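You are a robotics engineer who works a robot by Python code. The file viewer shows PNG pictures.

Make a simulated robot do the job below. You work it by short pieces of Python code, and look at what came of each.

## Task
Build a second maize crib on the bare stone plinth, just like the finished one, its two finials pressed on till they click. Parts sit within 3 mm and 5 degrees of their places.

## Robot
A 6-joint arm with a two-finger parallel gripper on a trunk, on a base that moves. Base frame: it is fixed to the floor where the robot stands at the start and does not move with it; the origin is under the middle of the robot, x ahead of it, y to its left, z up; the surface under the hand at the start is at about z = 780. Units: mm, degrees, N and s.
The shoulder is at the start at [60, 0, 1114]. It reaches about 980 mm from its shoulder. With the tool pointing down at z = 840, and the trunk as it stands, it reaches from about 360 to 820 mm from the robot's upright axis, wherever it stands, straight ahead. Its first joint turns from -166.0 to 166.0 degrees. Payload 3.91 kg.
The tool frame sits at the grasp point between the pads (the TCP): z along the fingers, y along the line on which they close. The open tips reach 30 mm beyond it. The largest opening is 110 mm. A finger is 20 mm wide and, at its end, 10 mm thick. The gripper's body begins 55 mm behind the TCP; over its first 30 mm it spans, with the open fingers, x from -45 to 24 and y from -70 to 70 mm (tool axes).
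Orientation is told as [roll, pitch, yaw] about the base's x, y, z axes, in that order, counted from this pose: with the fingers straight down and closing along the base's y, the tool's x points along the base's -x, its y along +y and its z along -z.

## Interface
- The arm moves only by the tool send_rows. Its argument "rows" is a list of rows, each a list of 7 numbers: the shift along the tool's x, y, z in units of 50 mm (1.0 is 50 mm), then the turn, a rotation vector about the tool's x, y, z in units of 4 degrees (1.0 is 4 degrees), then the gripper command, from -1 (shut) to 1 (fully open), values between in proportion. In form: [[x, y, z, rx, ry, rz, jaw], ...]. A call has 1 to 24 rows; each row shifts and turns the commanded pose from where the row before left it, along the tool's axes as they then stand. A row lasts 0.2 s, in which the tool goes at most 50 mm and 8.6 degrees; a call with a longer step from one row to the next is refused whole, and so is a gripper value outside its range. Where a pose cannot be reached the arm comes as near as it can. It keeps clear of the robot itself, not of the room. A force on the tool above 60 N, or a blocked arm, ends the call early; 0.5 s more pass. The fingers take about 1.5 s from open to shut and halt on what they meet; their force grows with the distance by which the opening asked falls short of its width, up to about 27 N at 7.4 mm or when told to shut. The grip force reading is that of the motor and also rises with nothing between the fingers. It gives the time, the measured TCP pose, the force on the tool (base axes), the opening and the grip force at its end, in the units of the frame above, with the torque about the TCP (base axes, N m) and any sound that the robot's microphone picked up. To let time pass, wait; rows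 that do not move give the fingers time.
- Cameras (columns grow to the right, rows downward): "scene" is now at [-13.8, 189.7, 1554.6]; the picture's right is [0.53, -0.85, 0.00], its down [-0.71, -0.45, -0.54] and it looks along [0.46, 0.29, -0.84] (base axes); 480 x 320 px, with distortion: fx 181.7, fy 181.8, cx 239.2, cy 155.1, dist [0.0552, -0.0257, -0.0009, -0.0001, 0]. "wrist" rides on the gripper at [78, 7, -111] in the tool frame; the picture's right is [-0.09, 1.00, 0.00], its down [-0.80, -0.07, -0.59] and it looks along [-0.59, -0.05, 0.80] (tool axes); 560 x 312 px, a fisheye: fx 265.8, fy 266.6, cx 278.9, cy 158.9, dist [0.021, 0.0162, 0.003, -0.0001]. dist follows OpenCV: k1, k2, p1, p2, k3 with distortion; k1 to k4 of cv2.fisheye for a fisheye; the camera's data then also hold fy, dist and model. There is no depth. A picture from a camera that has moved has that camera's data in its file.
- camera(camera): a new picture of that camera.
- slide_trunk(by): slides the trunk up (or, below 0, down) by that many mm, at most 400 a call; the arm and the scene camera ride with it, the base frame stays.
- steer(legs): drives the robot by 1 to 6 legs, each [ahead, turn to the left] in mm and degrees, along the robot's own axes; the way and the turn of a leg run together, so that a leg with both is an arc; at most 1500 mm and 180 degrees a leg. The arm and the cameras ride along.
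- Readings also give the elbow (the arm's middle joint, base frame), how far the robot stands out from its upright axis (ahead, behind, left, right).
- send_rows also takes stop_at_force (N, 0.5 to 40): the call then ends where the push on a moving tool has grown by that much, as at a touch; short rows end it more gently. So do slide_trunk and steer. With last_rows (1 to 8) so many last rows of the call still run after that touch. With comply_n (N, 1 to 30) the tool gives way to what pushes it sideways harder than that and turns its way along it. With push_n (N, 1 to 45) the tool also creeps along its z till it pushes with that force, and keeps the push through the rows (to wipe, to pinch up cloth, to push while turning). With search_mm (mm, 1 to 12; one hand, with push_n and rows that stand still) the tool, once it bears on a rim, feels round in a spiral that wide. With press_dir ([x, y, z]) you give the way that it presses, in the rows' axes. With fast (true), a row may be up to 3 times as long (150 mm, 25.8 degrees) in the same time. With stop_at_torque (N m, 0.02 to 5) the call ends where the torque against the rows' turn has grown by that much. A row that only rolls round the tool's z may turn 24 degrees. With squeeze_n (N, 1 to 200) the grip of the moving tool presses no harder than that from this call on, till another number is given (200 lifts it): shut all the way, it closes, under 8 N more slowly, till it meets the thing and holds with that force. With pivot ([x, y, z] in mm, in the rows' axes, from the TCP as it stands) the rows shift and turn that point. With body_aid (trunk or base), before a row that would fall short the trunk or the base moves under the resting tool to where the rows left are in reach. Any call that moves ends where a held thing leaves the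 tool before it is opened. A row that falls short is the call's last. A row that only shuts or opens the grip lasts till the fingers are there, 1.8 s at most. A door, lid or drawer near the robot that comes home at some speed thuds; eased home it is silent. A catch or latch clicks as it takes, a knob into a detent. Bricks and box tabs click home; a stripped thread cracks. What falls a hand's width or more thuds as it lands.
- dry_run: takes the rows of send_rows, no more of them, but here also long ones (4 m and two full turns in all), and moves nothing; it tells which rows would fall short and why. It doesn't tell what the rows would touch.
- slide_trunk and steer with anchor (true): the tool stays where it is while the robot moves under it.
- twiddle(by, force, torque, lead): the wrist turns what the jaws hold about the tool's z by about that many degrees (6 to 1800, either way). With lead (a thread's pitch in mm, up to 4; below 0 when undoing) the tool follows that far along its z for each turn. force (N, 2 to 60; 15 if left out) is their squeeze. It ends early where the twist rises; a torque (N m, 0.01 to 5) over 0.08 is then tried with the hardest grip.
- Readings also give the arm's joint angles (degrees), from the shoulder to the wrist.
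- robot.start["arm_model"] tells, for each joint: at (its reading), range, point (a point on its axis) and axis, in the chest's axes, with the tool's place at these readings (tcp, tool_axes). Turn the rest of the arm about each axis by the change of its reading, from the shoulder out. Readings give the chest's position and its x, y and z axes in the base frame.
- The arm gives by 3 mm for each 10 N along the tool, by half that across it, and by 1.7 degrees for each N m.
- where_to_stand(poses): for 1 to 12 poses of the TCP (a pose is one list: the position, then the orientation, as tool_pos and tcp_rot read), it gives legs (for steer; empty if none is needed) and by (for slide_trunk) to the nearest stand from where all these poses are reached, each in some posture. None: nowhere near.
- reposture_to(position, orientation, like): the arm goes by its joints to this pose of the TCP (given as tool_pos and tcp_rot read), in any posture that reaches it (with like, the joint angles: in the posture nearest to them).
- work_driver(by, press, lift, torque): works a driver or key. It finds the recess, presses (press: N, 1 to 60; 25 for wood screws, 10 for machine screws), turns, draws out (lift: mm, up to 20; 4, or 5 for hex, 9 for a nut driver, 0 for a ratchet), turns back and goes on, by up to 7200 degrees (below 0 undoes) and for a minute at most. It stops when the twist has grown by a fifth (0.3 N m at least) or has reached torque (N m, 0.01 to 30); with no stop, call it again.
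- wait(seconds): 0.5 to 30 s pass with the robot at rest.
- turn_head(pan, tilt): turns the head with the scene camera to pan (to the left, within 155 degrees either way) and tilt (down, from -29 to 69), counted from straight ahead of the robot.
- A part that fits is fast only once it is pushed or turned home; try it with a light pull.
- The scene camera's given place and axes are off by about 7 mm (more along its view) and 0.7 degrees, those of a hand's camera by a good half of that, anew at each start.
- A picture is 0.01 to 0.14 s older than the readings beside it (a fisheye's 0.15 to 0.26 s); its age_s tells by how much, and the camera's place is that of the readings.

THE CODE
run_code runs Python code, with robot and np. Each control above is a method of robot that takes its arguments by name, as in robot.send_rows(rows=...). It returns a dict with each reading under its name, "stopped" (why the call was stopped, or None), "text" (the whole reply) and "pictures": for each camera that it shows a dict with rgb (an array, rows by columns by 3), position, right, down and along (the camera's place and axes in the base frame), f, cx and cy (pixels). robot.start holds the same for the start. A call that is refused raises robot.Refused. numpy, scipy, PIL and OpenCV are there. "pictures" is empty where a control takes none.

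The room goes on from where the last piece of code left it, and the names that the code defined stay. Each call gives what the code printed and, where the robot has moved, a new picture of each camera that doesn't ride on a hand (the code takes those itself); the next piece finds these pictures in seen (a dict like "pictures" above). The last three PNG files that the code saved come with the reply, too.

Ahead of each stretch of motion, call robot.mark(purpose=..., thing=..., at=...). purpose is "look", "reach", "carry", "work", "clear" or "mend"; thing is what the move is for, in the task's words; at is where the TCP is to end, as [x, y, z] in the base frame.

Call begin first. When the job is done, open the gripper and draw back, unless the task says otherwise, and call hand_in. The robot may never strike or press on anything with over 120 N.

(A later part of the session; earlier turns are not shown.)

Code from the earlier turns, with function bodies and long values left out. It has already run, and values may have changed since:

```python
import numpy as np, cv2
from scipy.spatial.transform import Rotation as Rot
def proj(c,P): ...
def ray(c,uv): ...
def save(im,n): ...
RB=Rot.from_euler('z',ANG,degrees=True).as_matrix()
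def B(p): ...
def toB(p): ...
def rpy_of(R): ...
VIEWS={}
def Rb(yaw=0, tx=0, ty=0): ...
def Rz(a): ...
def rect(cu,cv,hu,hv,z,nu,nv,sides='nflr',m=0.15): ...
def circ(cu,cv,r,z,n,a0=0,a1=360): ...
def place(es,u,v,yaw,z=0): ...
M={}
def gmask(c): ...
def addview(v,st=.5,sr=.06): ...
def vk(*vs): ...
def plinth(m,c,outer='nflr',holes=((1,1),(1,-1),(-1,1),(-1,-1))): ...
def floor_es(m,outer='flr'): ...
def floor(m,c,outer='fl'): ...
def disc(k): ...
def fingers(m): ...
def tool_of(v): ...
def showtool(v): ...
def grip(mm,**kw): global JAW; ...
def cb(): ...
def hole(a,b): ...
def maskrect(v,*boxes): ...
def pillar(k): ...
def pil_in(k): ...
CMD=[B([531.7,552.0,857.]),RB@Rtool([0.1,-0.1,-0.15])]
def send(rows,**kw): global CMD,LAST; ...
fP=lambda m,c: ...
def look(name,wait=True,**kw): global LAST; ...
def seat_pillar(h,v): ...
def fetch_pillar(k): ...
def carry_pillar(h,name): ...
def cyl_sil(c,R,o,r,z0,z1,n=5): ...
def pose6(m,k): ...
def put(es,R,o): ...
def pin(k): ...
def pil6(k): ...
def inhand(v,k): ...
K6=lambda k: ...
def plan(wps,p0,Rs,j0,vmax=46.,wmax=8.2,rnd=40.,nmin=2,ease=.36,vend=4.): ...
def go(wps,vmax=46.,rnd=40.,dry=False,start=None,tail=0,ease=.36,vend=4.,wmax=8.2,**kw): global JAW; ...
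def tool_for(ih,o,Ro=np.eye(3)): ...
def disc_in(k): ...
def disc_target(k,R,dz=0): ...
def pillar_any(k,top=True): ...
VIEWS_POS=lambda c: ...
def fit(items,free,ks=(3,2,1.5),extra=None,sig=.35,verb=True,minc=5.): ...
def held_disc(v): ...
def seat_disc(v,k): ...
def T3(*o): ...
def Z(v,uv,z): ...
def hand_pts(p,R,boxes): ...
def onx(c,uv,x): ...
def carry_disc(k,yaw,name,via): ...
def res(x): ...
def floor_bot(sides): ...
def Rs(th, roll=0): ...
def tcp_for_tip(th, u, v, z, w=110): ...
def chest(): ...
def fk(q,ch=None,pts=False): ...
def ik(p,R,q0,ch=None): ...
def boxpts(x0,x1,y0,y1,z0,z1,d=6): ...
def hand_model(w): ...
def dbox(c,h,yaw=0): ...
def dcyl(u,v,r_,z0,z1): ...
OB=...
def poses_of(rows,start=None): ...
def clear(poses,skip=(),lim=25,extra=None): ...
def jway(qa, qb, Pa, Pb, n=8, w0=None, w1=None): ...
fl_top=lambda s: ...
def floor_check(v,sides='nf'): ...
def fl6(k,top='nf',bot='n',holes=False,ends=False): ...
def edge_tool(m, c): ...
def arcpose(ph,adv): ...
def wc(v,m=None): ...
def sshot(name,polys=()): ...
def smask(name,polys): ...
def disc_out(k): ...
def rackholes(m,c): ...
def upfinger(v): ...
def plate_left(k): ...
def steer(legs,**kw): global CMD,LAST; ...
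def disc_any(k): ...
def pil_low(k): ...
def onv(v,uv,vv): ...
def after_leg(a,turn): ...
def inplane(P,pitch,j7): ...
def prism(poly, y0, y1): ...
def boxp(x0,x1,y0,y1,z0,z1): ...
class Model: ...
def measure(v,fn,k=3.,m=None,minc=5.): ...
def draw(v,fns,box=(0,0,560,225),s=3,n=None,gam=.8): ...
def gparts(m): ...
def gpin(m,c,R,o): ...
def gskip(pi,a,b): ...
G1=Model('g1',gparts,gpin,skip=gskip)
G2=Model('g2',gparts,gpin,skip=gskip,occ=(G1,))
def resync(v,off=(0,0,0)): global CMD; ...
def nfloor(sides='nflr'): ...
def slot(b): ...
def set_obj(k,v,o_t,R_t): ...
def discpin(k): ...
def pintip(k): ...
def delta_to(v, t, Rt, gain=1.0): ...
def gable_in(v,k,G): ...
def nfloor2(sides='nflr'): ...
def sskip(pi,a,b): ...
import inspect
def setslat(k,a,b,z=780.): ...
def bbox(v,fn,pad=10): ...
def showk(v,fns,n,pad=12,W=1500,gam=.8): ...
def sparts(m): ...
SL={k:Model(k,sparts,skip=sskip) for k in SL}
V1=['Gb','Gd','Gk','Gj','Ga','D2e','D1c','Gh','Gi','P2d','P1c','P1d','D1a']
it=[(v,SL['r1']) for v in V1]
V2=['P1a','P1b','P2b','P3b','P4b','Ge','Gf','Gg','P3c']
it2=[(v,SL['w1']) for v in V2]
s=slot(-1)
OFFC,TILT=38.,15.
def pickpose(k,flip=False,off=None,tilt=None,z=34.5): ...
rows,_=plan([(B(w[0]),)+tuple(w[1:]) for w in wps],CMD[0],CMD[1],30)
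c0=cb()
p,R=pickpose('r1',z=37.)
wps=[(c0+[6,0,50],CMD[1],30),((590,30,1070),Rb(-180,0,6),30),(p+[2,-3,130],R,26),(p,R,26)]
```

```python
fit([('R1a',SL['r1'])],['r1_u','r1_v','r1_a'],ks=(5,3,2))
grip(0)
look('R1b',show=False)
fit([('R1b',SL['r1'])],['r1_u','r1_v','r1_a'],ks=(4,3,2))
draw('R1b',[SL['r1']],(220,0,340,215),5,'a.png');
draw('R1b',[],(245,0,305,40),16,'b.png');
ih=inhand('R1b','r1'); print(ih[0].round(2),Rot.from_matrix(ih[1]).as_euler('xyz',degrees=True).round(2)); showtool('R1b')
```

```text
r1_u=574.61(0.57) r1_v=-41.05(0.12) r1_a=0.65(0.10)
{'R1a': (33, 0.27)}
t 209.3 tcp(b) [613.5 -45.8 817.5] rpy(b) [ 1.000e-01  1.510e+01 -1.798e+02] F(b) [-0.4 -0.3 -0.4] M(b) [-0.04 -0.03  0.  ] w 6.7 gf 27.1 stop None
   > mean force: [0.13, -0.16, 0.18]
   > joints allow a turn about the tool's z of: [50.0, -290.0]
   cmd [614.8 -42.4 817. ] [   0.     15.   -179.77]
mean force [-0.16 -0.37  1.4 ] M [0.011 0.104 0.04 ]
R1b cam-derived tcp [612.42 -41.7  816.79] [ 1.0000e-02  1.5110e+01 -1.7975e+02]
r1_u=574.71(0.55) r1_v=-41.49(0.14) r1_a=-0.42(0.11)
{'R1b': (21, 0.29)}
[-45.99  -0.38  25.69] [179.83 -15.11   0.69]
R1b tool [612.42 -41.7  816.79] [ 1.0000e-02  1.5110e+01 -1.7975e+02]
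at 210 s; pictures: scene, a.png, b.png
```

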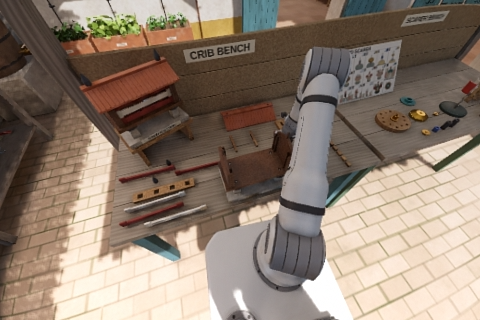

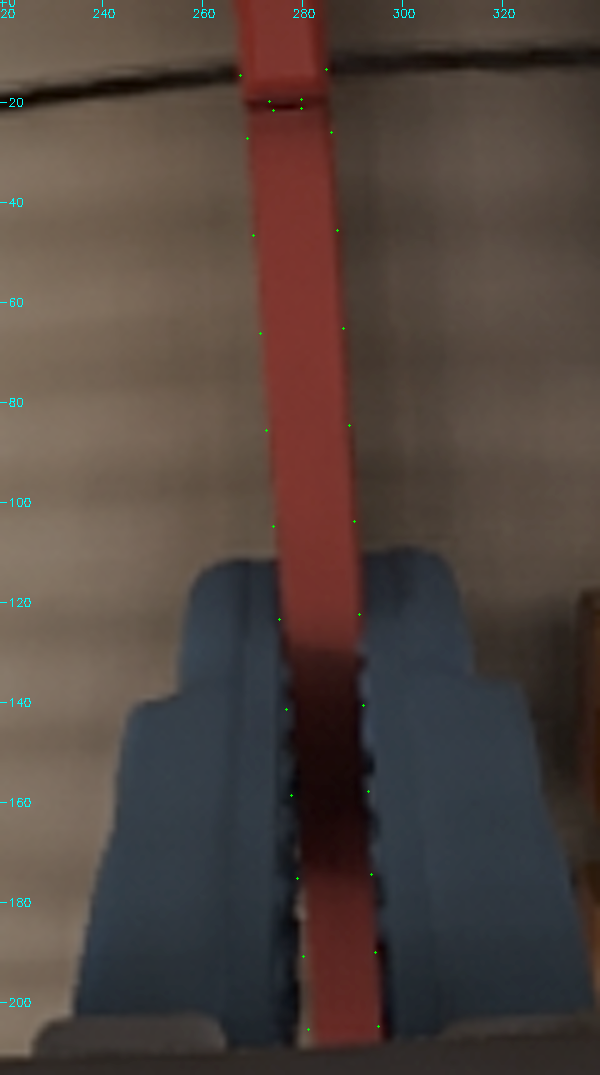

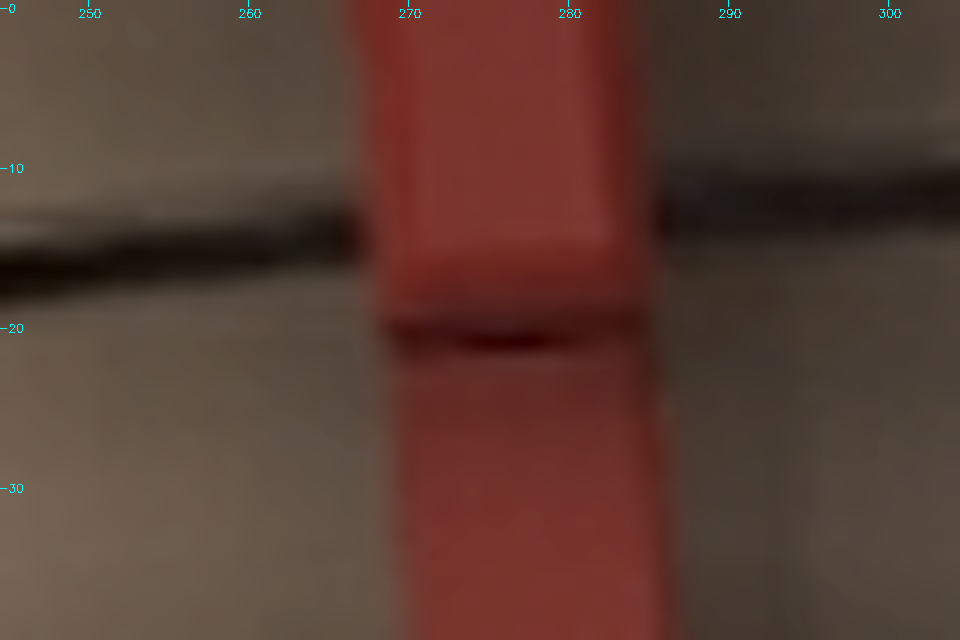

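```python
def cbox(x0,x1,y0,y1,z0,z1,c):
    lo=np.array([x0,y0,z0],float);hi=np.array([x1,y1,z1],float);V=[];E=[]
    for ax in range(3):
        a,b=[i for i in range(3) if i!=ax]
        for side in(lo,hi):
            n=len(V)
            for sa,sb in((0,0),(1,0),(1,1),(0,1)):
                p=np.zeros(3);p[ax]=side[ax];p[a]=hi[a]-c if sa else lo[a]+c;p[b]=hi[b]-c if sb else lo[b]+c;V.append(p)
            E+=[(n+i,n+(i+1)%4) for i in range(4)]
    return np.array(V),E
M['sc']=1.3; M['sD']=101.; M['st']=4.
def sparts(m):
    L,t,H,D=m['sL'],m['st'],m['sH'],m['sD']
    return [cbox(-L,-D,-t,t,0,H,m['sc']),cbox(D,L,-t,t,0,H,m['sc']),boxp(-D,D,-m['stm'],m['stm'],m['snb'],H-m['sn'])]
def sskip(pi,a,b): return pi==2 and abs(a[2]-b[2])>1
SL={k:Model(k,sparts,skip=sskip,step=5.) for k in SL}
c=wc('P3b')
for v,b in[('P3b',(80,35,140,75)),('P3b',(425,0,485,40)),('P2b',None),('P1b',None)]:
    pass
ims=[draw('P3b',[],(82,35,142,75),13),draw('P3b',[],(424,0,484,40),13)]
ims2=[draw('P3b',[SL['w1']],(82,35,142,75),13),draw('P3b',[SL['w1']],(424,0,484,40),13)]
save(np.vstack([np.hstack(ims),np.hstack(ims2)]),'a.png')
print(bbox('P2b',SL['w1']),bbox('P1b',SL['w1']),bbox('P4b',SL['w1']))
```

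```text
((np.int64(173), np.int64(1), np.int64(557), np.int64(60)), 272) ((np.int64(295), np.int64(5), np.int64(560), np.int64(57)), 191) ((np.int64(15), np.int64(0), np.int64(384), np.int64(98)), 272)
at 210 s; pictures: a.png
```

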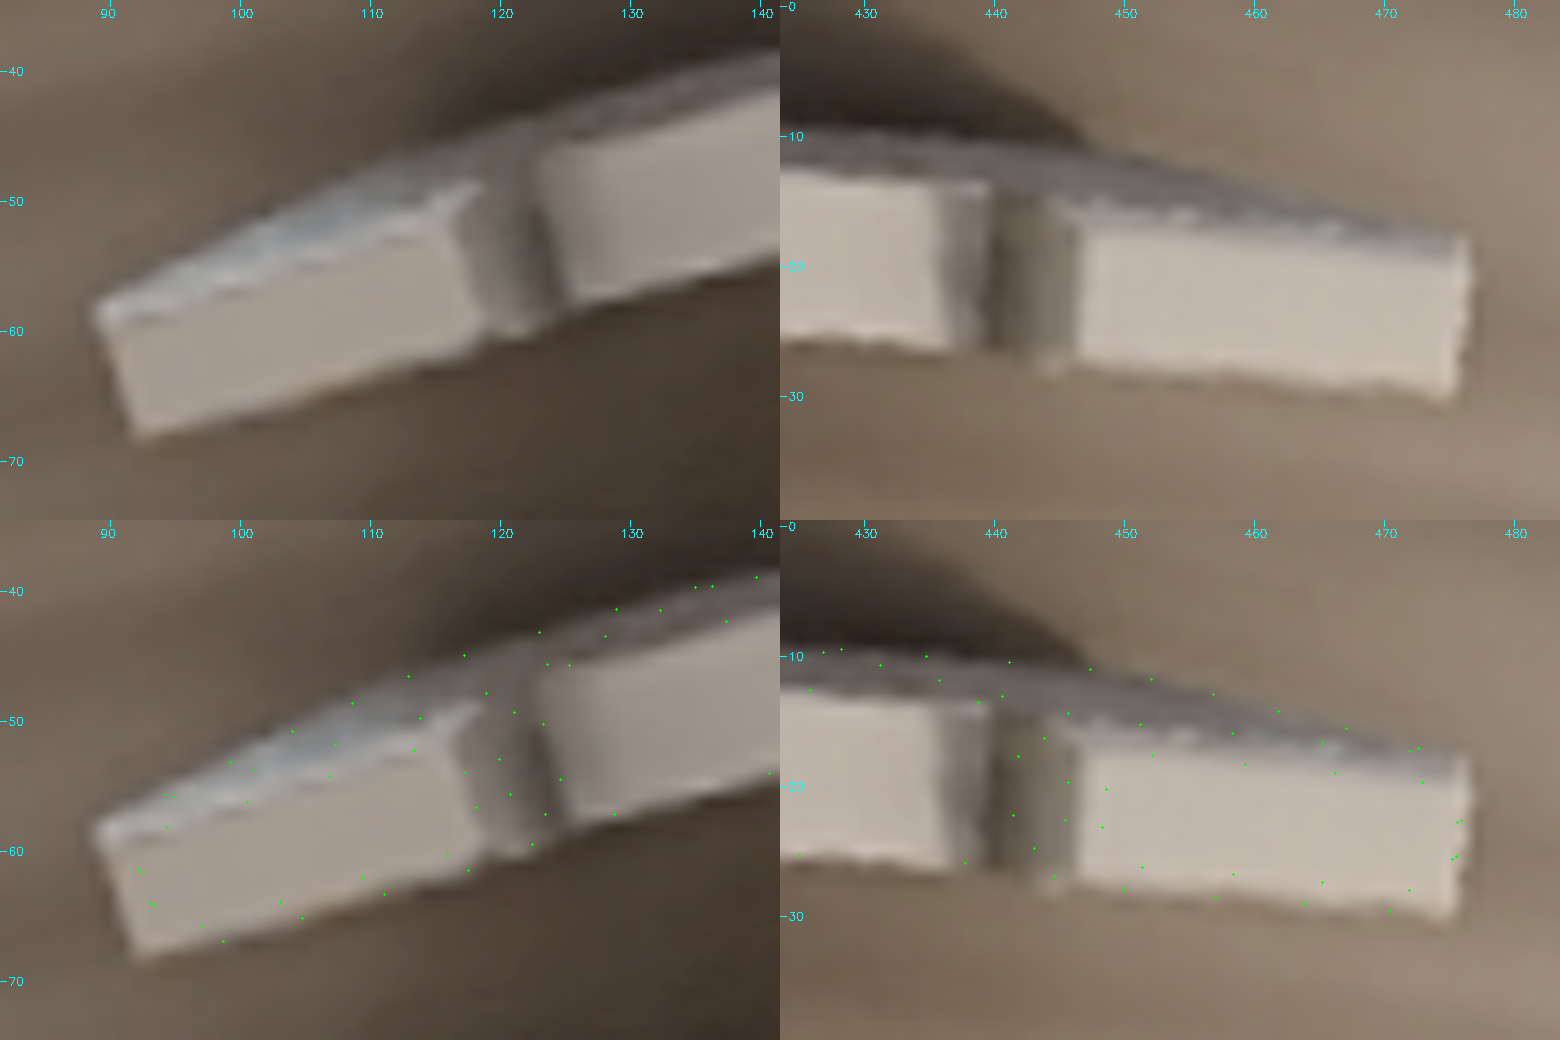

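```python
for H in(31.,32.,33.):
    print(H,'inner',Z('P3b',(123.8,51.5),780+H-6),Z('P3b',(439.5,20.3),780+H-6),'topedge',Z('P3b',(117.5,55),780+H),Z('P3b',(446.2,21.5),780+H),'end',Z('P3b',(90.6,63.5),780+H-.6),Z('P3b',(476.1,24),780+H-.6))
ims=[]
for v in['P2b','P4b']:
    c=wc(v); R_,o_=pose6(M,'w1'); row=[]
    for sg in(1,-1):
        q=proj(c,((R_@[sg*112,0,30]+o_)@RB.T)[None])[0].astype(int); x0=int(np.clip(q[0]-30,0,500)); y0=int(max(0,q[1]-20))
        row.append(draw(v,[],(x0,y0,x0+60,y0+40),13))
    ims.append(np.hstack(row))
save(np.vstack(ims),'a.png')
```

```text
31.0 inner [480.1 522.3 805. ] [474.8 724.1 805. ] topedge [480.5 520.8 811. ] [474.5 725.3 811. ] end [481.5 496.8 810.4] [473.7 749.5 810.4]
32.0 inner [480.  522.9 806. ] [474.7 723.5 806. ] topedge [480.4 521.5 812. ] [474.4 724.7 812. ] end [481.3 497.6 811.4] [473.6 748.7 811.4]
33.0 inner [479.8 523.6 807. ] [474.6 722.9 807. ] topedge [480.2 522.2 813. ] [474.3 724.  813. ] end [481.2 498.4 812.4] [473.5 747.9 812.4]
at 210 s; pictures: a.png
```

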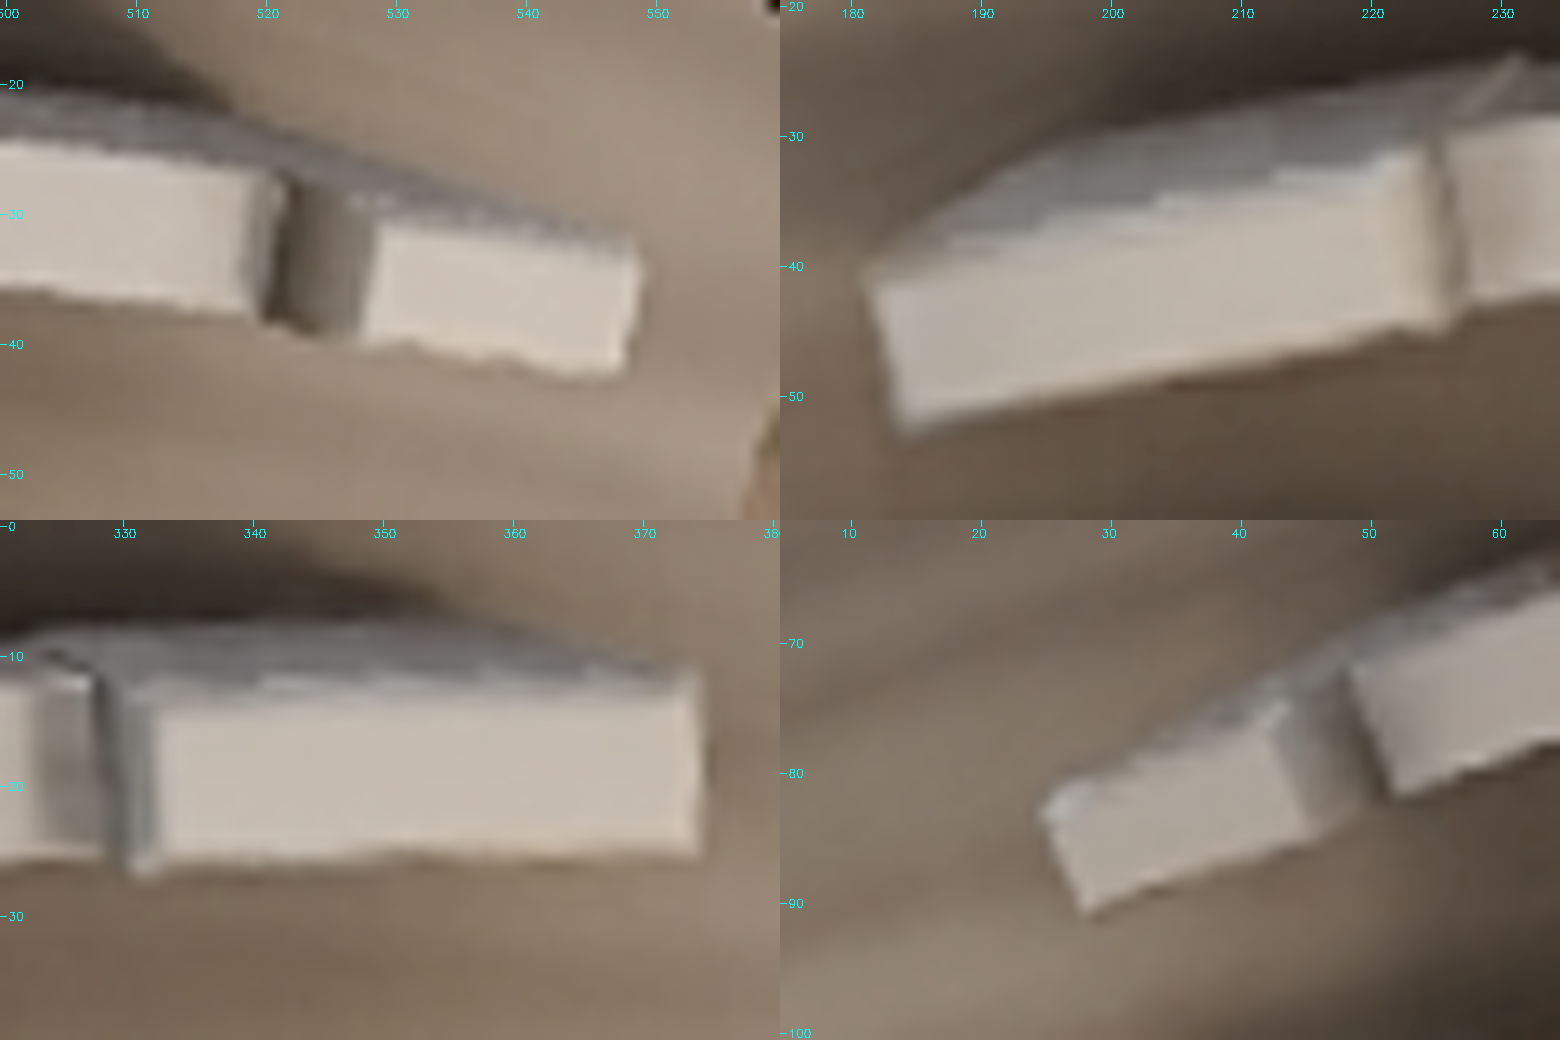

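```python
M.update(sL=125.05,sD=100.,sH=33.,sn=6.,snb=6.,sc=1.3,st=4.,stm=4.)
SL={k:Model(k,sparts,skip=sskip,step=5.) for k in SL}
def junction(v,row0=None,col=276,w=3):
    a=VIEWS[v]['rgb'].astype(float)[:, col-w:col+w+1].sum(2).mean(1)
    lo,hi=(3,45) if row0 is None else (int(row0-4),int(row0+5))
    d=a[lo:hi]-.5*(a[lo-3:hi-3]+a[lo+3:hi+3]); i=lo+int(np.argmin(d))
    return i+.5*(a[i-1]-a[i+1])/(a[i-1]-2*a[i]+a[i+1])
def midedges(k):
    def f(m,c):
        R,o=pose6(m,k); z=m['sH']-m['sn']-.7; x=np.linspace(50,93,16)
        es=[(np.stack([x,np.full_like(x,s*m['stm']),np.full_like(x,z)],1),np.tile([1.,0,0],(len(x),1))) for s in(1,-1)]
        return put(es,R,o)
    return f
def slat_in_hand(v,k,ih=None,row=None,verb=True):
    # side edges give y and yaw, the dark joint line gives the lengthwise place
    if ih is not None: set_obj(k,v,*ih)
    if 'mask' in VIEWS[v]: keep=VIEWS[v].pop('mask')
    else: keep=None
    for it in range(2):
        R,o=pose6(M,k); c=wc(v); rj=junction(v,row) ; d=R.T@toB(ray(c,(276.,rj))); p=R.T@(toB(c['position'])-o)
        x=(p+d*((M['sH']-M['sn']-1.)-p[2])/d[2])[0]; o=o+R[:,0]*(x-M['sD']); M.update(zip(K6(k)[:3],o))
        R0_,o0=pose6(M,k)
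        fit([(v,midedges(k))],[k+'_u',k+'_v',k+'_a'],ks=(3,2) if it==0 else (1.5,),extra=lambda m:[(pose6(m,k)[1]-o0)@R0_[:,0]/.01],verb=verb and it==1)
    if keep is not None: VIEWS[v]['mask']=keep
    ih=inhand(v,k)
    if verb: print('joint row %.2f'%rj,'in hand',ih[0].round(2),Rot.from_matrix(ih[1]).as_euler('xyz',degrees=True).round(2))
    return ih
IH=slat_in_hand('R1b','r1')
def slatpts(ih):
    return boxpts(-125,125,-4,4,0,33,4)@ih[1].T+ih[0]
def groove(side,h,dx=0.,pitch=0.,flip=False):
    # side -1 front, +1 back; h height of the slat's foot over the floor; dx toward the camera end; pitch>0 lowers the camera end
    a=M['N_a']+(-90 if flip else 90)
    o=np.array([M['N_u'],M['N_v'],M['N_z']+h])+Rz(M['N_a'])@[side*55.6,0,0]+Rz(a)@[dx,0,0]
    return o,Rz(a)@Rot.from_euler('y',pitch,degrees=True).as_matrix()
ph,Rh=tool_for(IH,*groove(-1,131,-1.4,2.3)); print(ph,rpy_of(RB.T@Rh))
c0=cb()
wps=[(c0+[0,-2,130],CMD[1]),((585,-30,1085),Rb(-170,0,15)),((480,110,1112),Rb(-115,0,14)),(ph+[0,0,40],Rh),(ph,Rh)]
rows,_=plan([(B(w[0]),)+tuple(w[1:]) for w in wps],CMD[0],CMD[1],0)
clear(poses_of(rows),extra=slatpts(IH)); print(len(rows))
pe,Re=tool_for(IH,*groove(-1,0))
go(wps+[(pe,Re)],dry=True)
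clear([(B(pe),Re,30)],extra=slatpts(IH))
```

```text
r1_u=576.01(0.01) r1_v=-42.30(0.26) r1_a=0.38(0.20)
{'R1b': (32, 0.57)}
joint row 20.75 in hand [-44.74   0.44  26.02] [-1.7995e+02 -1.5110e+01 -1.4000e-01]
[ 411.7619073   208.19319465 1050.45493468] [ 1.44331464e-02  1.28143874e+01 -8.95604362e+01]
[((6.0, 23), ('held', 'g1')), ((13.8, 0), ('held', 'table')), ((14.0, 0), ('body', 'floor')), ((14.4, 23), ('held', 'g2')), ((14.9, 11), ('held', 'g2pin')), ((19.2, 0), ('tips', 'table')), ((21.0, 23), ('held', 'g1postN')), ((22.8, 0), ('body', 'g2'))]
24
every row is in reach
[((-5.2, 0), ('held', 'g1postN')), ((-4.0, 0), ('held', 'g2postN')), ((0.1, 0), ('held', 'floor')), ((0.6, 0), ('held', 'g1')), ((0.6, 0), ('held', 'g2')), ((3.1, 0), ('held', 'q4pin')), ((3.2, 0), ('held', 'q2pin')), ((5.4, 0), ('tips', 'floor')), ((19.1, 0), ('held', 'q4disc')), ((19.2, 0), ('held', 'q2disc'))]
at 210 s; pictures: scene
```

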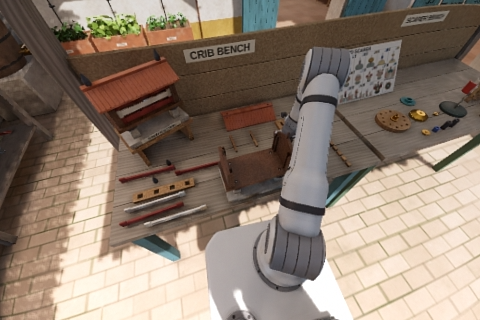

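```python
ph,Rh=tool_for(IH,*groove(-1,132,-1.4,2.3))
robot.mark(purpose='carry',thing='red slat',at=list(B(pe)))
wps=[(c0+[0,-2,130],CMD[1]),((585,-30,1085),Rb(-170,0,15)),((480,110,1112),Rb(-115,0,14)),(ph+[0,0,40],Rh),(ph,Rh)]
go(wps)
look('R1c',show=False)
set_obj('r1','R1c',*IH)
draw('R1c',[],(0,0,560,312),3,'b.png');
draw('R1c',[SL['r1'],nfloor(),G1,G2],n='a.png');
```

```text
rows 24
t 214.9 tcp(b) [ 410.7  205.8 1049. ] rpy(b) [  0.3  12.9 -90. ] F(b) [ 0.2  0.3 -0.5] M(b) [0.03 0.03 0.01] w 6.7 gf 27.2 stop None
   > joints allow a turn about the tool's z of: [110.0, -230.0]
   cmd [ 411.8  208.2 1051.5] [ 1.000e-02  1.281e+01 -8.956e+01]
mean force [ 0.2  -1.06 -0.4 ] M [ 0.009 -0.004 -0.01 ]
R1c cam-derived tcp [ 409.07  206.76 1051.51] [  0.23  12.85 -89.89]
at 215 s; pictures: scene, b.png, a.png
```

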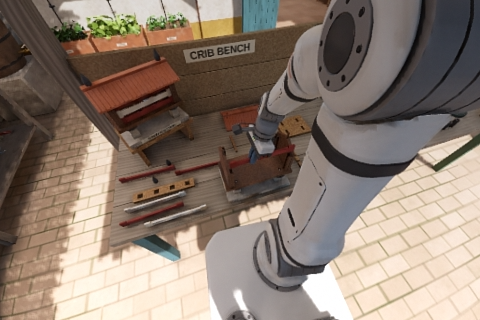

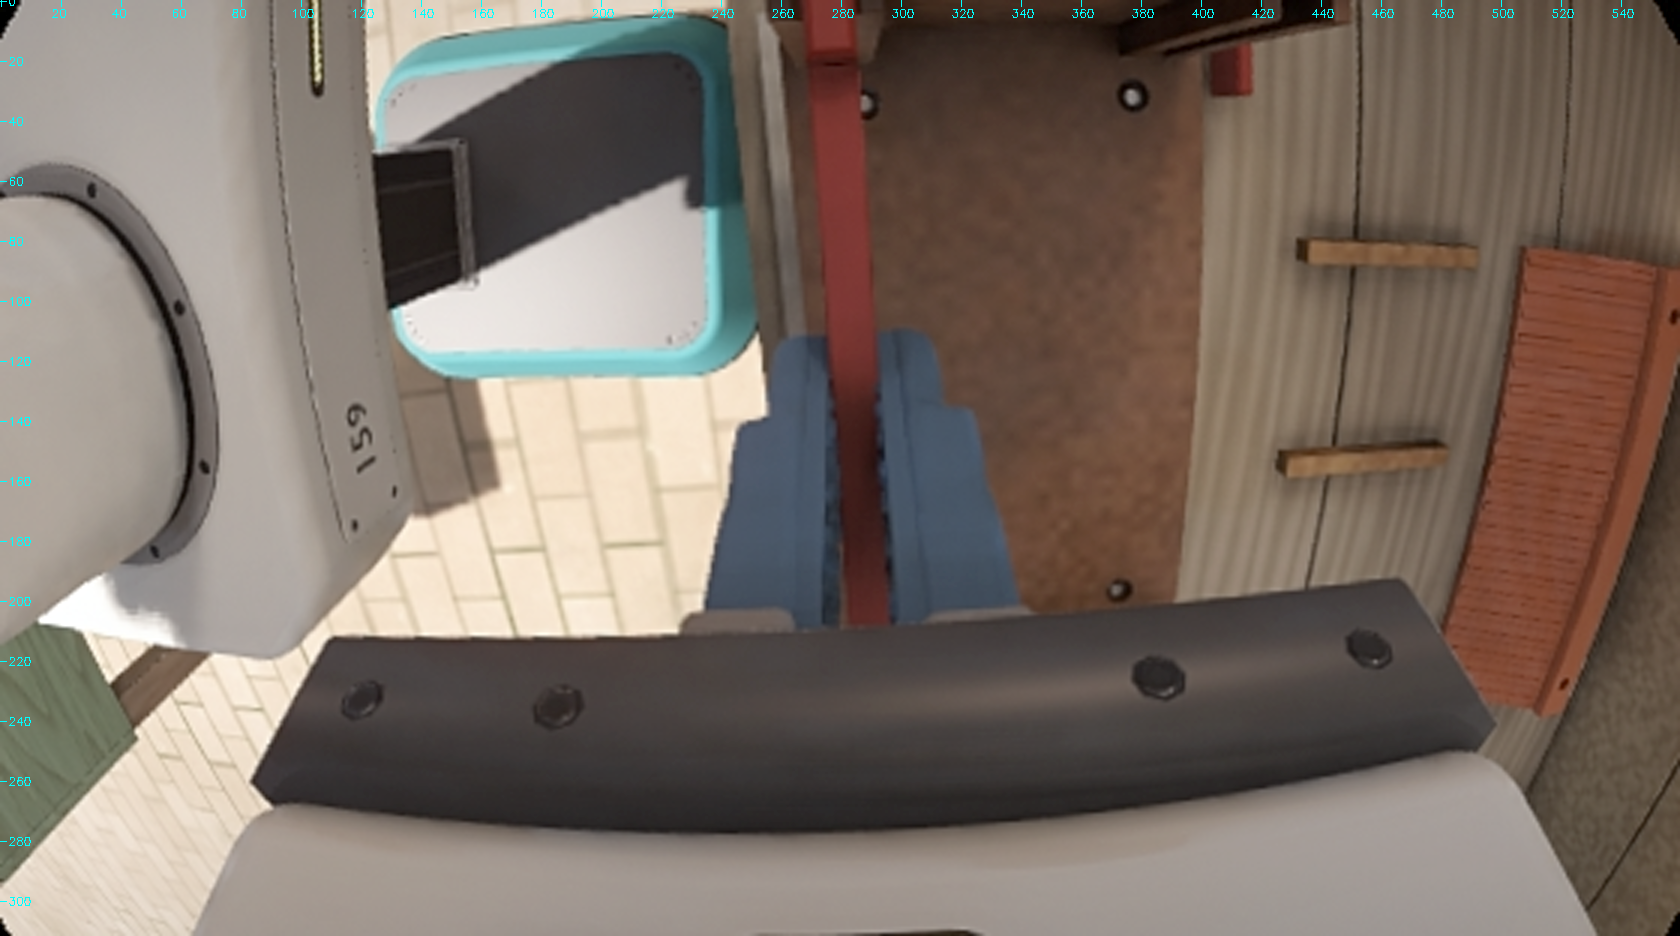

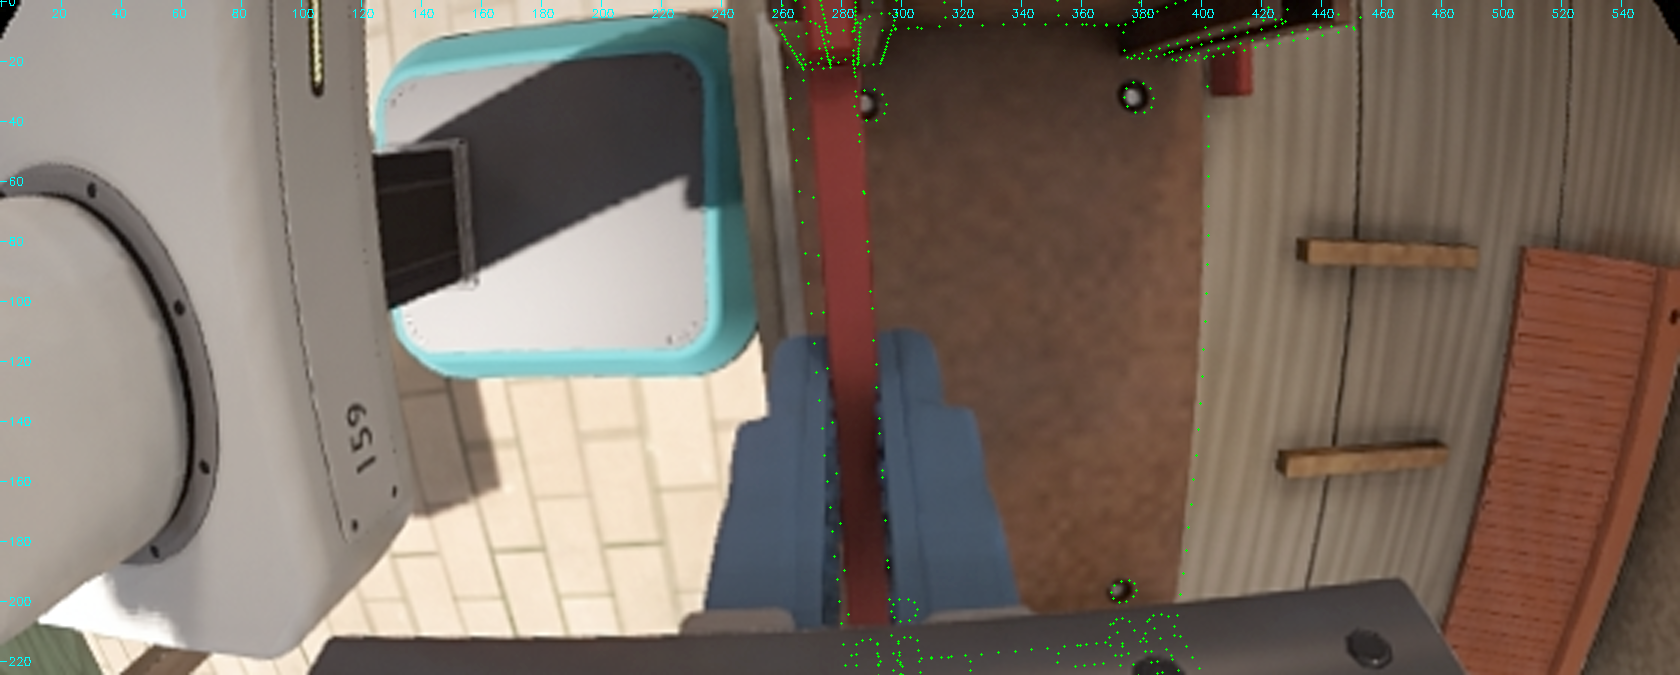

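```python
def slatmask(v):
    m=gmask(VIEWS[v]).astype(np.uint8)
    cv2.fillPoly(m,[np.array([[265,0],[286,0],[297,208],[278,208]])],1)
    m[:, :245]=1
    VIEWS[v]['mask']=m>0
IH2=slat_in_hand('R1c','r1',IH,row=20.7)
slatmask('R1c'); addview('R1c',1.5,.07)
fit([('R1c',nfloor()),('R1c',G1)],vk('R1c'),ks=(3,2,1.5)); showtool('R1c'); print([round(M[k],2) for k in vk('R1c')])
set_obj('r1','R1c',*IH2)
draw('R1c',[nfloor(),G1],(250,0,460,50),8,'a.png',.6);draw('R1c',[],(250,0,460,50),8,'b.png',.6);
draw('R1c',[nfloor()],(250,40,460,210),6,'c.png',.7);
```

```text
r1_u=409.92(0.38) r1_v=168.87(0.01) r1_a=89.93(0.27)
{'R1c': (27, 0.54)}
joint row 20.87 in hand [-44.8    0.68  26.  ] [ 1.7999e+02 -1.5120e+01  1.2000e-01]
{'R1c': (141, 0.19)}
R1c tool [ 411.2   206.07 1050.85] [  0.32  12.82 -89.84]
[np.float64(1.98), np.float64(0.18), np.float64(0.78), np.float64(-0.03), np.float64(0.09), np.float64(0.0)]
at 215 s; pictures: a.png, b.png, c.png
```

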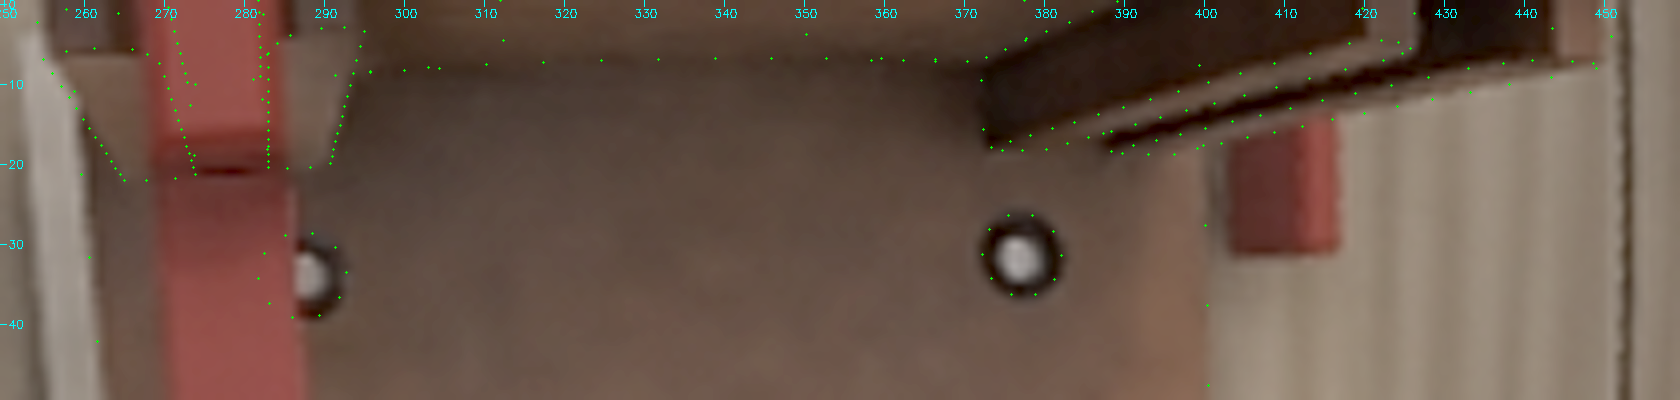

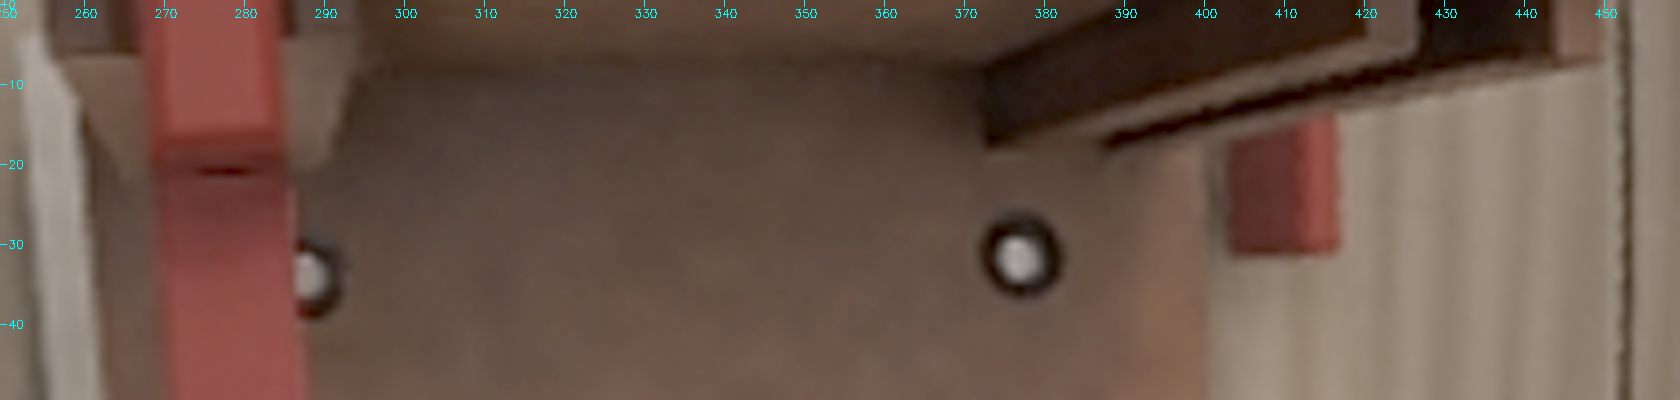

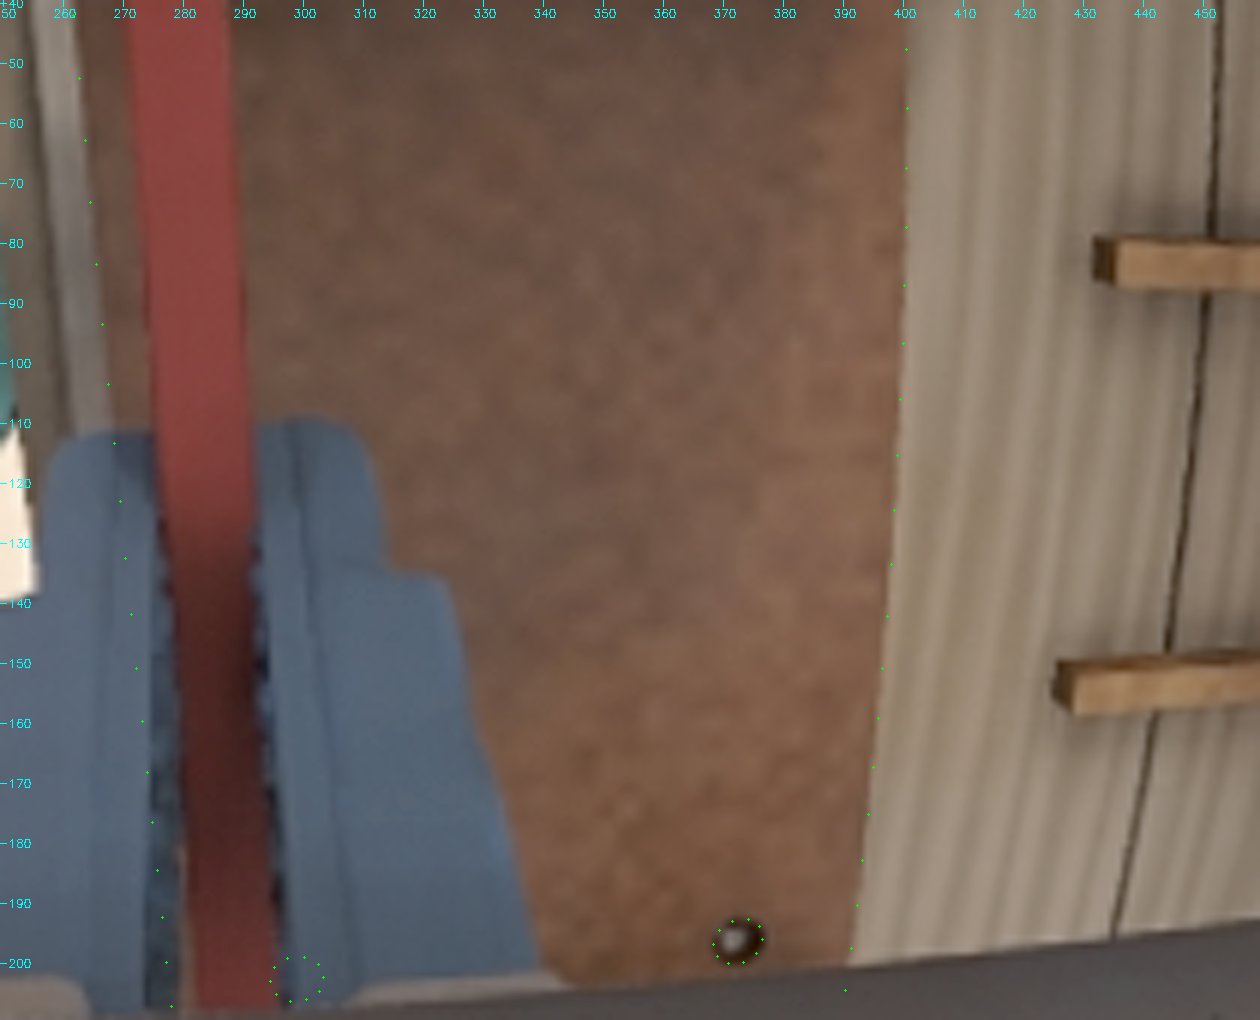

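```python
VIEWS['R1c'].pop('mask'); 
for v in('R1b','R1c'):
    set_obj('r1',v,*IH); R0_,o0=pose6(M,'r1')
    fit([(v,midedges('r1'))],['r1_u','r1_v','r1_a','stm'],ks=(2,1.5),extra=lambda m:[(pose6(m,'r1')[1]-o0)@R0_[:,0]/.01])
    ih=inhand(v,'r1'); print(ih[0].round(2),Rot.from_matrix(ih[1]).as_euler('xyz',degrees=True).round(2))
slatmask('R1c')
```

```text
r1_u=576.01(0.01) r1_v=-42.03(0.21) r1_a=0.04(0.17) stm=3.72(0.04)
{'R1b': (32, 0.15)}
[-44.74   0.17  26.02] [179.95 -15.11   0.21]
r1_u=411.10(0.37) r1_v=168.22(0.01) r1_a=89.17(0.27) stm=3.67(0.06)
{'R1c': (27, 0.3)}
[-44.74  -0.36  26.01] [179.81 -15.12   0.94]
at 215 s; pictures: none, as the robot has not moved
```

```python
def centre_line(v,rows,white=False):
    a=VIEWS[v]['rgb'].astype(float); out=[]
    for r_ in rows:
        s=a[r_-1:r_+2].mean(0); f=s.mean(1) if white else (s[:,0]-s[:,1])/(s[:,0]+s[:,1]+10)
        c0=int(round(276.3+(r_-20)*.0645)); xs=np.arange(c0-13,c0+14); g=f[xs]; top=np.median(g[10:17]); e=[]
        for sg in(-1,1):
            bg=np.median(g[:3] if sg<0 else g[-3:]); th=(top+bg)/2; i=13; sn=np.sign(top-bg)
            while 0<i+sg<26 and (g[i+sg]-th)*sn>0: i+=sg
            e.append(xs[i]+sg*(g[i]-th)/(g[i]-g[i+sg]))
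        out.append((r_,*e))
    return np.array(out)
rows=[4,10,28,45,55,65,75,85,95,105,115,122,182,190,198,204]
A=centre_line('R1b',rows);Bq=centre_line('R1c',rows);A0=centre_line('R1a',rows)
for a,b in zip(A,Bq): print(a[0],a[1:].round(2),b[1:].round(2),round(a[1:].mean(),2),round(b[1:].mean(),2))
def line_in_tool(v,L,ih):
    p,R=tool_of(v); c=wc(v); P=[]
    for r_,l,rr in L:
        d=R.T@ray(c,((l+rr)/2,r_)); o=R.T@(c['position']-p)
        n=ih[1][:,2]; z=(M['sH']-M['sn']-.8) if r_>21 else M['sH']-1.2
        P.append(o+d*((ih[0]+n*z-o)@n)/(d@n))
    P=np.array(P); x=(P-ih[0])@ih[1][:,0]; k=np.polyfit(x,P[:,1],1); print('y at centre %.2f, slope deg %.2f'%(k[1],np.degrees(k[0])),'res',(P[:,1]-np.polyval(k,x)).round(2),'x',x.round(0)); return k
line_in_tool('R1b',A,IH);line_in_tool('R1c',Bq,IH);
```

```text
4.0 [266.67 285.  ] [265.25 285.67] 275.83 275.46
10.0 [267.  285.4] [267.26 285.31] 276.2 276.29
28.0 [269.07 286.55] [268.87 286.96] 277.81 277.92
45.0 [270.18 287.77] [269.83 287.98] 278.97 278.9
55.0 [271.12 288.15] [270.86 288.19] 279.63 279.52
65.0 [271.74 288.86] [271.64 288.98] 280.3 280.31
75.0 [272.25 289.45] [272.29 289.56] 280.85 280.93
85.0 [273.23 289.85] [273.27 290.18] 281.54 281.72
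95.0 [273.77 290.83] [274.18 290.66] 282.3 282.42
105.0 [274.66 291.4 ] [274.53 291.14] 283.03 282.84
115.0 [274.66 292.44] [275.01 292.06] 283.55 283.54
122.0 [275.25 292.61] [275.6  292.33] 283.93 283.96
182.0 [280.4  294.83] [280.01 294.5 ] 287.61 287.25
190.0 [280.36 296.49] [280.09 295.88] 288.42 287.98
198.0 [281.02 296.51] [280.71 295.82] 288.76 288.26
204.0 [281.43 297.37] [280.73 296.1 ] 289.4 288.42
y at centre 0.25, slope deg 0.38 res [ 0.04  0.01  0.04  0.03  0.01  0.   -0.06 -0.05 -0.    0.03 -0.04 -0.08
 -0.12  0.06 -0.02  0.14] x [107. 104.  96.  88.  83.  79.  74.  69.  64.  59.  54.  51.  18.  13.
   8.   4.]
y at centre -0.04, slope deg 0.57 res [-0.2  -0.02  0.05 -0.02 -0.03  0.03  0.01  0.09  0.12  0.02  0.06  0.06
 -0.08  0.07 -0.03 -0.13] x [107. 104.  96.  88.  83.  79.  74.  69.  64.  59.  54.  51.  18.  13.
   8.   4.]
at 215 s; pictures: none, as the robot has not moved
```

```python
M['stm']=3.85
def ih_make(ih,y0=.25,slope=.38):
    ex=ih[1][:,0].copy(); ex[1]=0; ex/=np.linalg.norm(ex); ex[1]=np.tan(np.radians(slope)); ex/=np.linalg.norm(ex)
    ez=ih[1][:,2].copy(); ez[1]=0; ez-=ex*(ez@ex); ez/=np.linalg.norm(ez)
    o=ih[0].copy(); o[1]=y0; return o,np.stack([ex,np.cross(ez,ex),ez],1)
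IH=ih_make(IH)
def slat_report(v,ih,side,flip=False):
    p,R=tool_of(v); o0,R0_=groove(side,0,flip=flip); out=[]
    for x in(125.05,-125.05):
        q=toB(p+R@(ih[0]+ih[1]@[x,0,0])); out.append(R0_.T@(q-o0))
    up=R0_.T@RB.T@R@ih[1][:,2]
    print('A gap %.2f lat %.2f h %.1f | B gap %.2f lat %.2f h %.1f | lean %.2f'%(125.7-out[0][0],out[0][1],out[0][2],125.7+out[1][0],out[1][1],out[1][2],np.degrees(up[1]))); return out
slat_report('R1c',IH,-1)
t,Rt=tool_for(IH,*groove(-1,128,-1.4,2.3)); q,Q=delta_to('R1c',t,Rt); print(q-cb())
go([(q,Q)],vmax=4,vend=2)
look('R1d',show=False); slatmask('R1d'); addview('R1d',1.5,.07)
fit([('R1d',nfloor()),('R1d',G1)],vk('R1d'),ks=(4,3,2,1.5)); showtool('R1d'); print(t.round(2),rpy_of(RB.T@Rt).round(2)); slat_report('R1d',IH,-1); print(junction('R1d',20.7))
draw('R1d',[nfloor(),G1],(250,0,460,50),8,'a.png',.6);
```

```text
A gap 4.28 lat -1.10 h 126.4 | B gap -2.74 lat 2.74 h 136.4 | lean 0.29
[ 0.42558958  2.11361965 -3.39815518]
rows 3
t 216.4 tcp(b) [ 412.   208.  1047.2] rpy(b) [ -0.2  13.2 -89. ] F(b) [-0.1  0.1 -0.2] M(b) [0.04 0.01 0.02] w 6.7 gf 26.6 stop None
   > joints allow a turn about the tool's z of: [110.0, -230.0]
   cmd [ 412.2  210.3 1048.1] [ -0.32  12.81 -88.77]
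mean force [ 0.62  0.17 -0.4 ] M [ 0.041 -0.006  0.01 ]
R1d cam-derived tcp [ 410.03  210.17 1047.2 ] [ -0.23  13.16 -89.14]
{'R1d': (85, 0.3)}
R1d tool [ 412.18  211.07 1047.19] [ -0.17  13.08 -88.99]
[ 411.63  208.19 1047.46] [-2.000e-02  1.282e+01 -8.905e+01]
A gap -0.92 lat -0.33 h 123.1 | B gap 2.37 lat -0.76 h 132.0 | lean -0.14
20.917748917748916
at 217 s; pictures: scene, a.png
```

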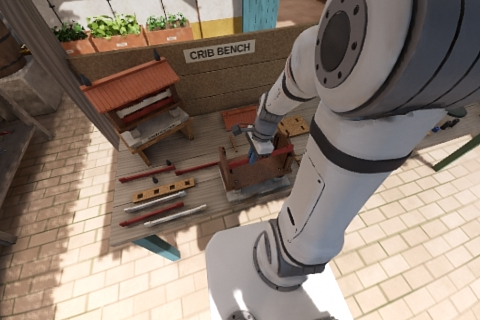

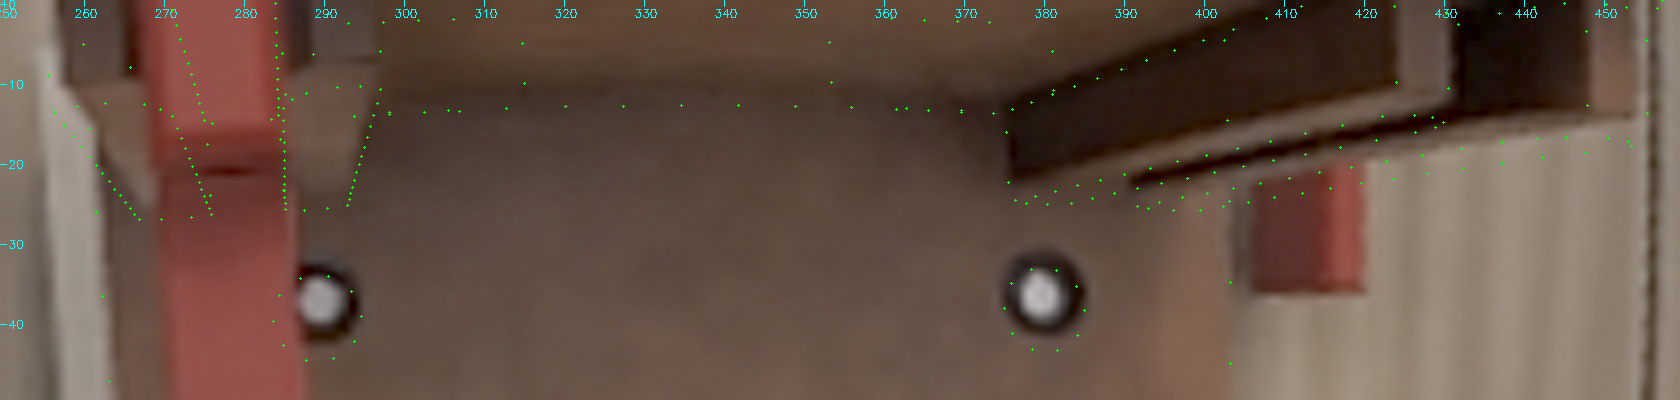

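```python
def init_view(v,t):
    ks=vk(v)[:3]
    for it in range(2):
        p0=toB(tool_of(v)[0]); J=[]
        for k in ks: M[k]+=1; J.append(toB(tool_of(v)[0])-p0); M[k]-=1
        d=np.linalg.solve(np.array(J).T,np.array(t)-p0)
        for k,x in zip(ks,d): M[k]+=x
def score(v,fns,k=1.5):
    s=0
    for fn in fns:
        e=measure(v,fn,k); c=wc(v); z=((proj(c,fn(M,c)[0]@RB.T)-e['q'])*e['n']).sum(1); s+=(e['w']*np.exp(-.5*(z/.4)**2)).sum()
    return s
def locate(v,fns,t=None,st=1.5,sr=.08,d=1.5):
    addview(v,st,sr); raw=toB(tool_of(v)[0]); best=None
    starts=[raw] if t is None else [np.array(t)+np.array(o)*d for o in[(0,0,0),(1,0,0),(-1,0,0),(0,1,0),(0,-1,0)]]+[raw]
    for s in starts:
        for k in vk(v): M[k]=0.
        init_view(v,s); fit([(v,f) for f in fns],vk(v),ks=(2,1.5),verb=False); sc=score(v,fns)
        if best is None or sc>best[0]: best=(sc,[M[k] for k in vk(v)])
    M.update(zip(vk(v),best[1])); fit([(v,f) for f in fns],vk(v),ks=(1.5,)); print('score',round(best[0],1),'raw',raw.round(1)); showtool(v)
locate('R1d',[nfloor(),G1],t); slat_report('R1d',IH,-1)
draw('R1d',[nfloor(),G1],(250,0,460,50),8,'a.png',.6);
locate('R1c',[nfloor(),G1],(411.2,206,1050.9)); slat_report('R1c',IH,-1);
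```

```text
{'R1d': (127, 0.24)}
score 89.1 raw [ 410.   210.2 1047.2]
R1d tool [ 411.75  208.76 1047.56] [-7.000e-02  1.308e+01 -8.893e+01]
A gap 1.39 lat 0.11 h 123.5 | B gap 0.07 lat -0.46 h 132.4 | lean -0.05
{'R1c': (142, 0.2)}
score 96.0 raw [ 409.1  206.8 1051.5]
R1c tool [ 411.39  206.24 1051.19] [  0.26  12.82 -89.91]
A gap 4.12 lat -1.34 h 126.7 | B gap -2.58 lat 2.74 h 136.8 | lean 0.23
at 217 s; pictures: a.png
```

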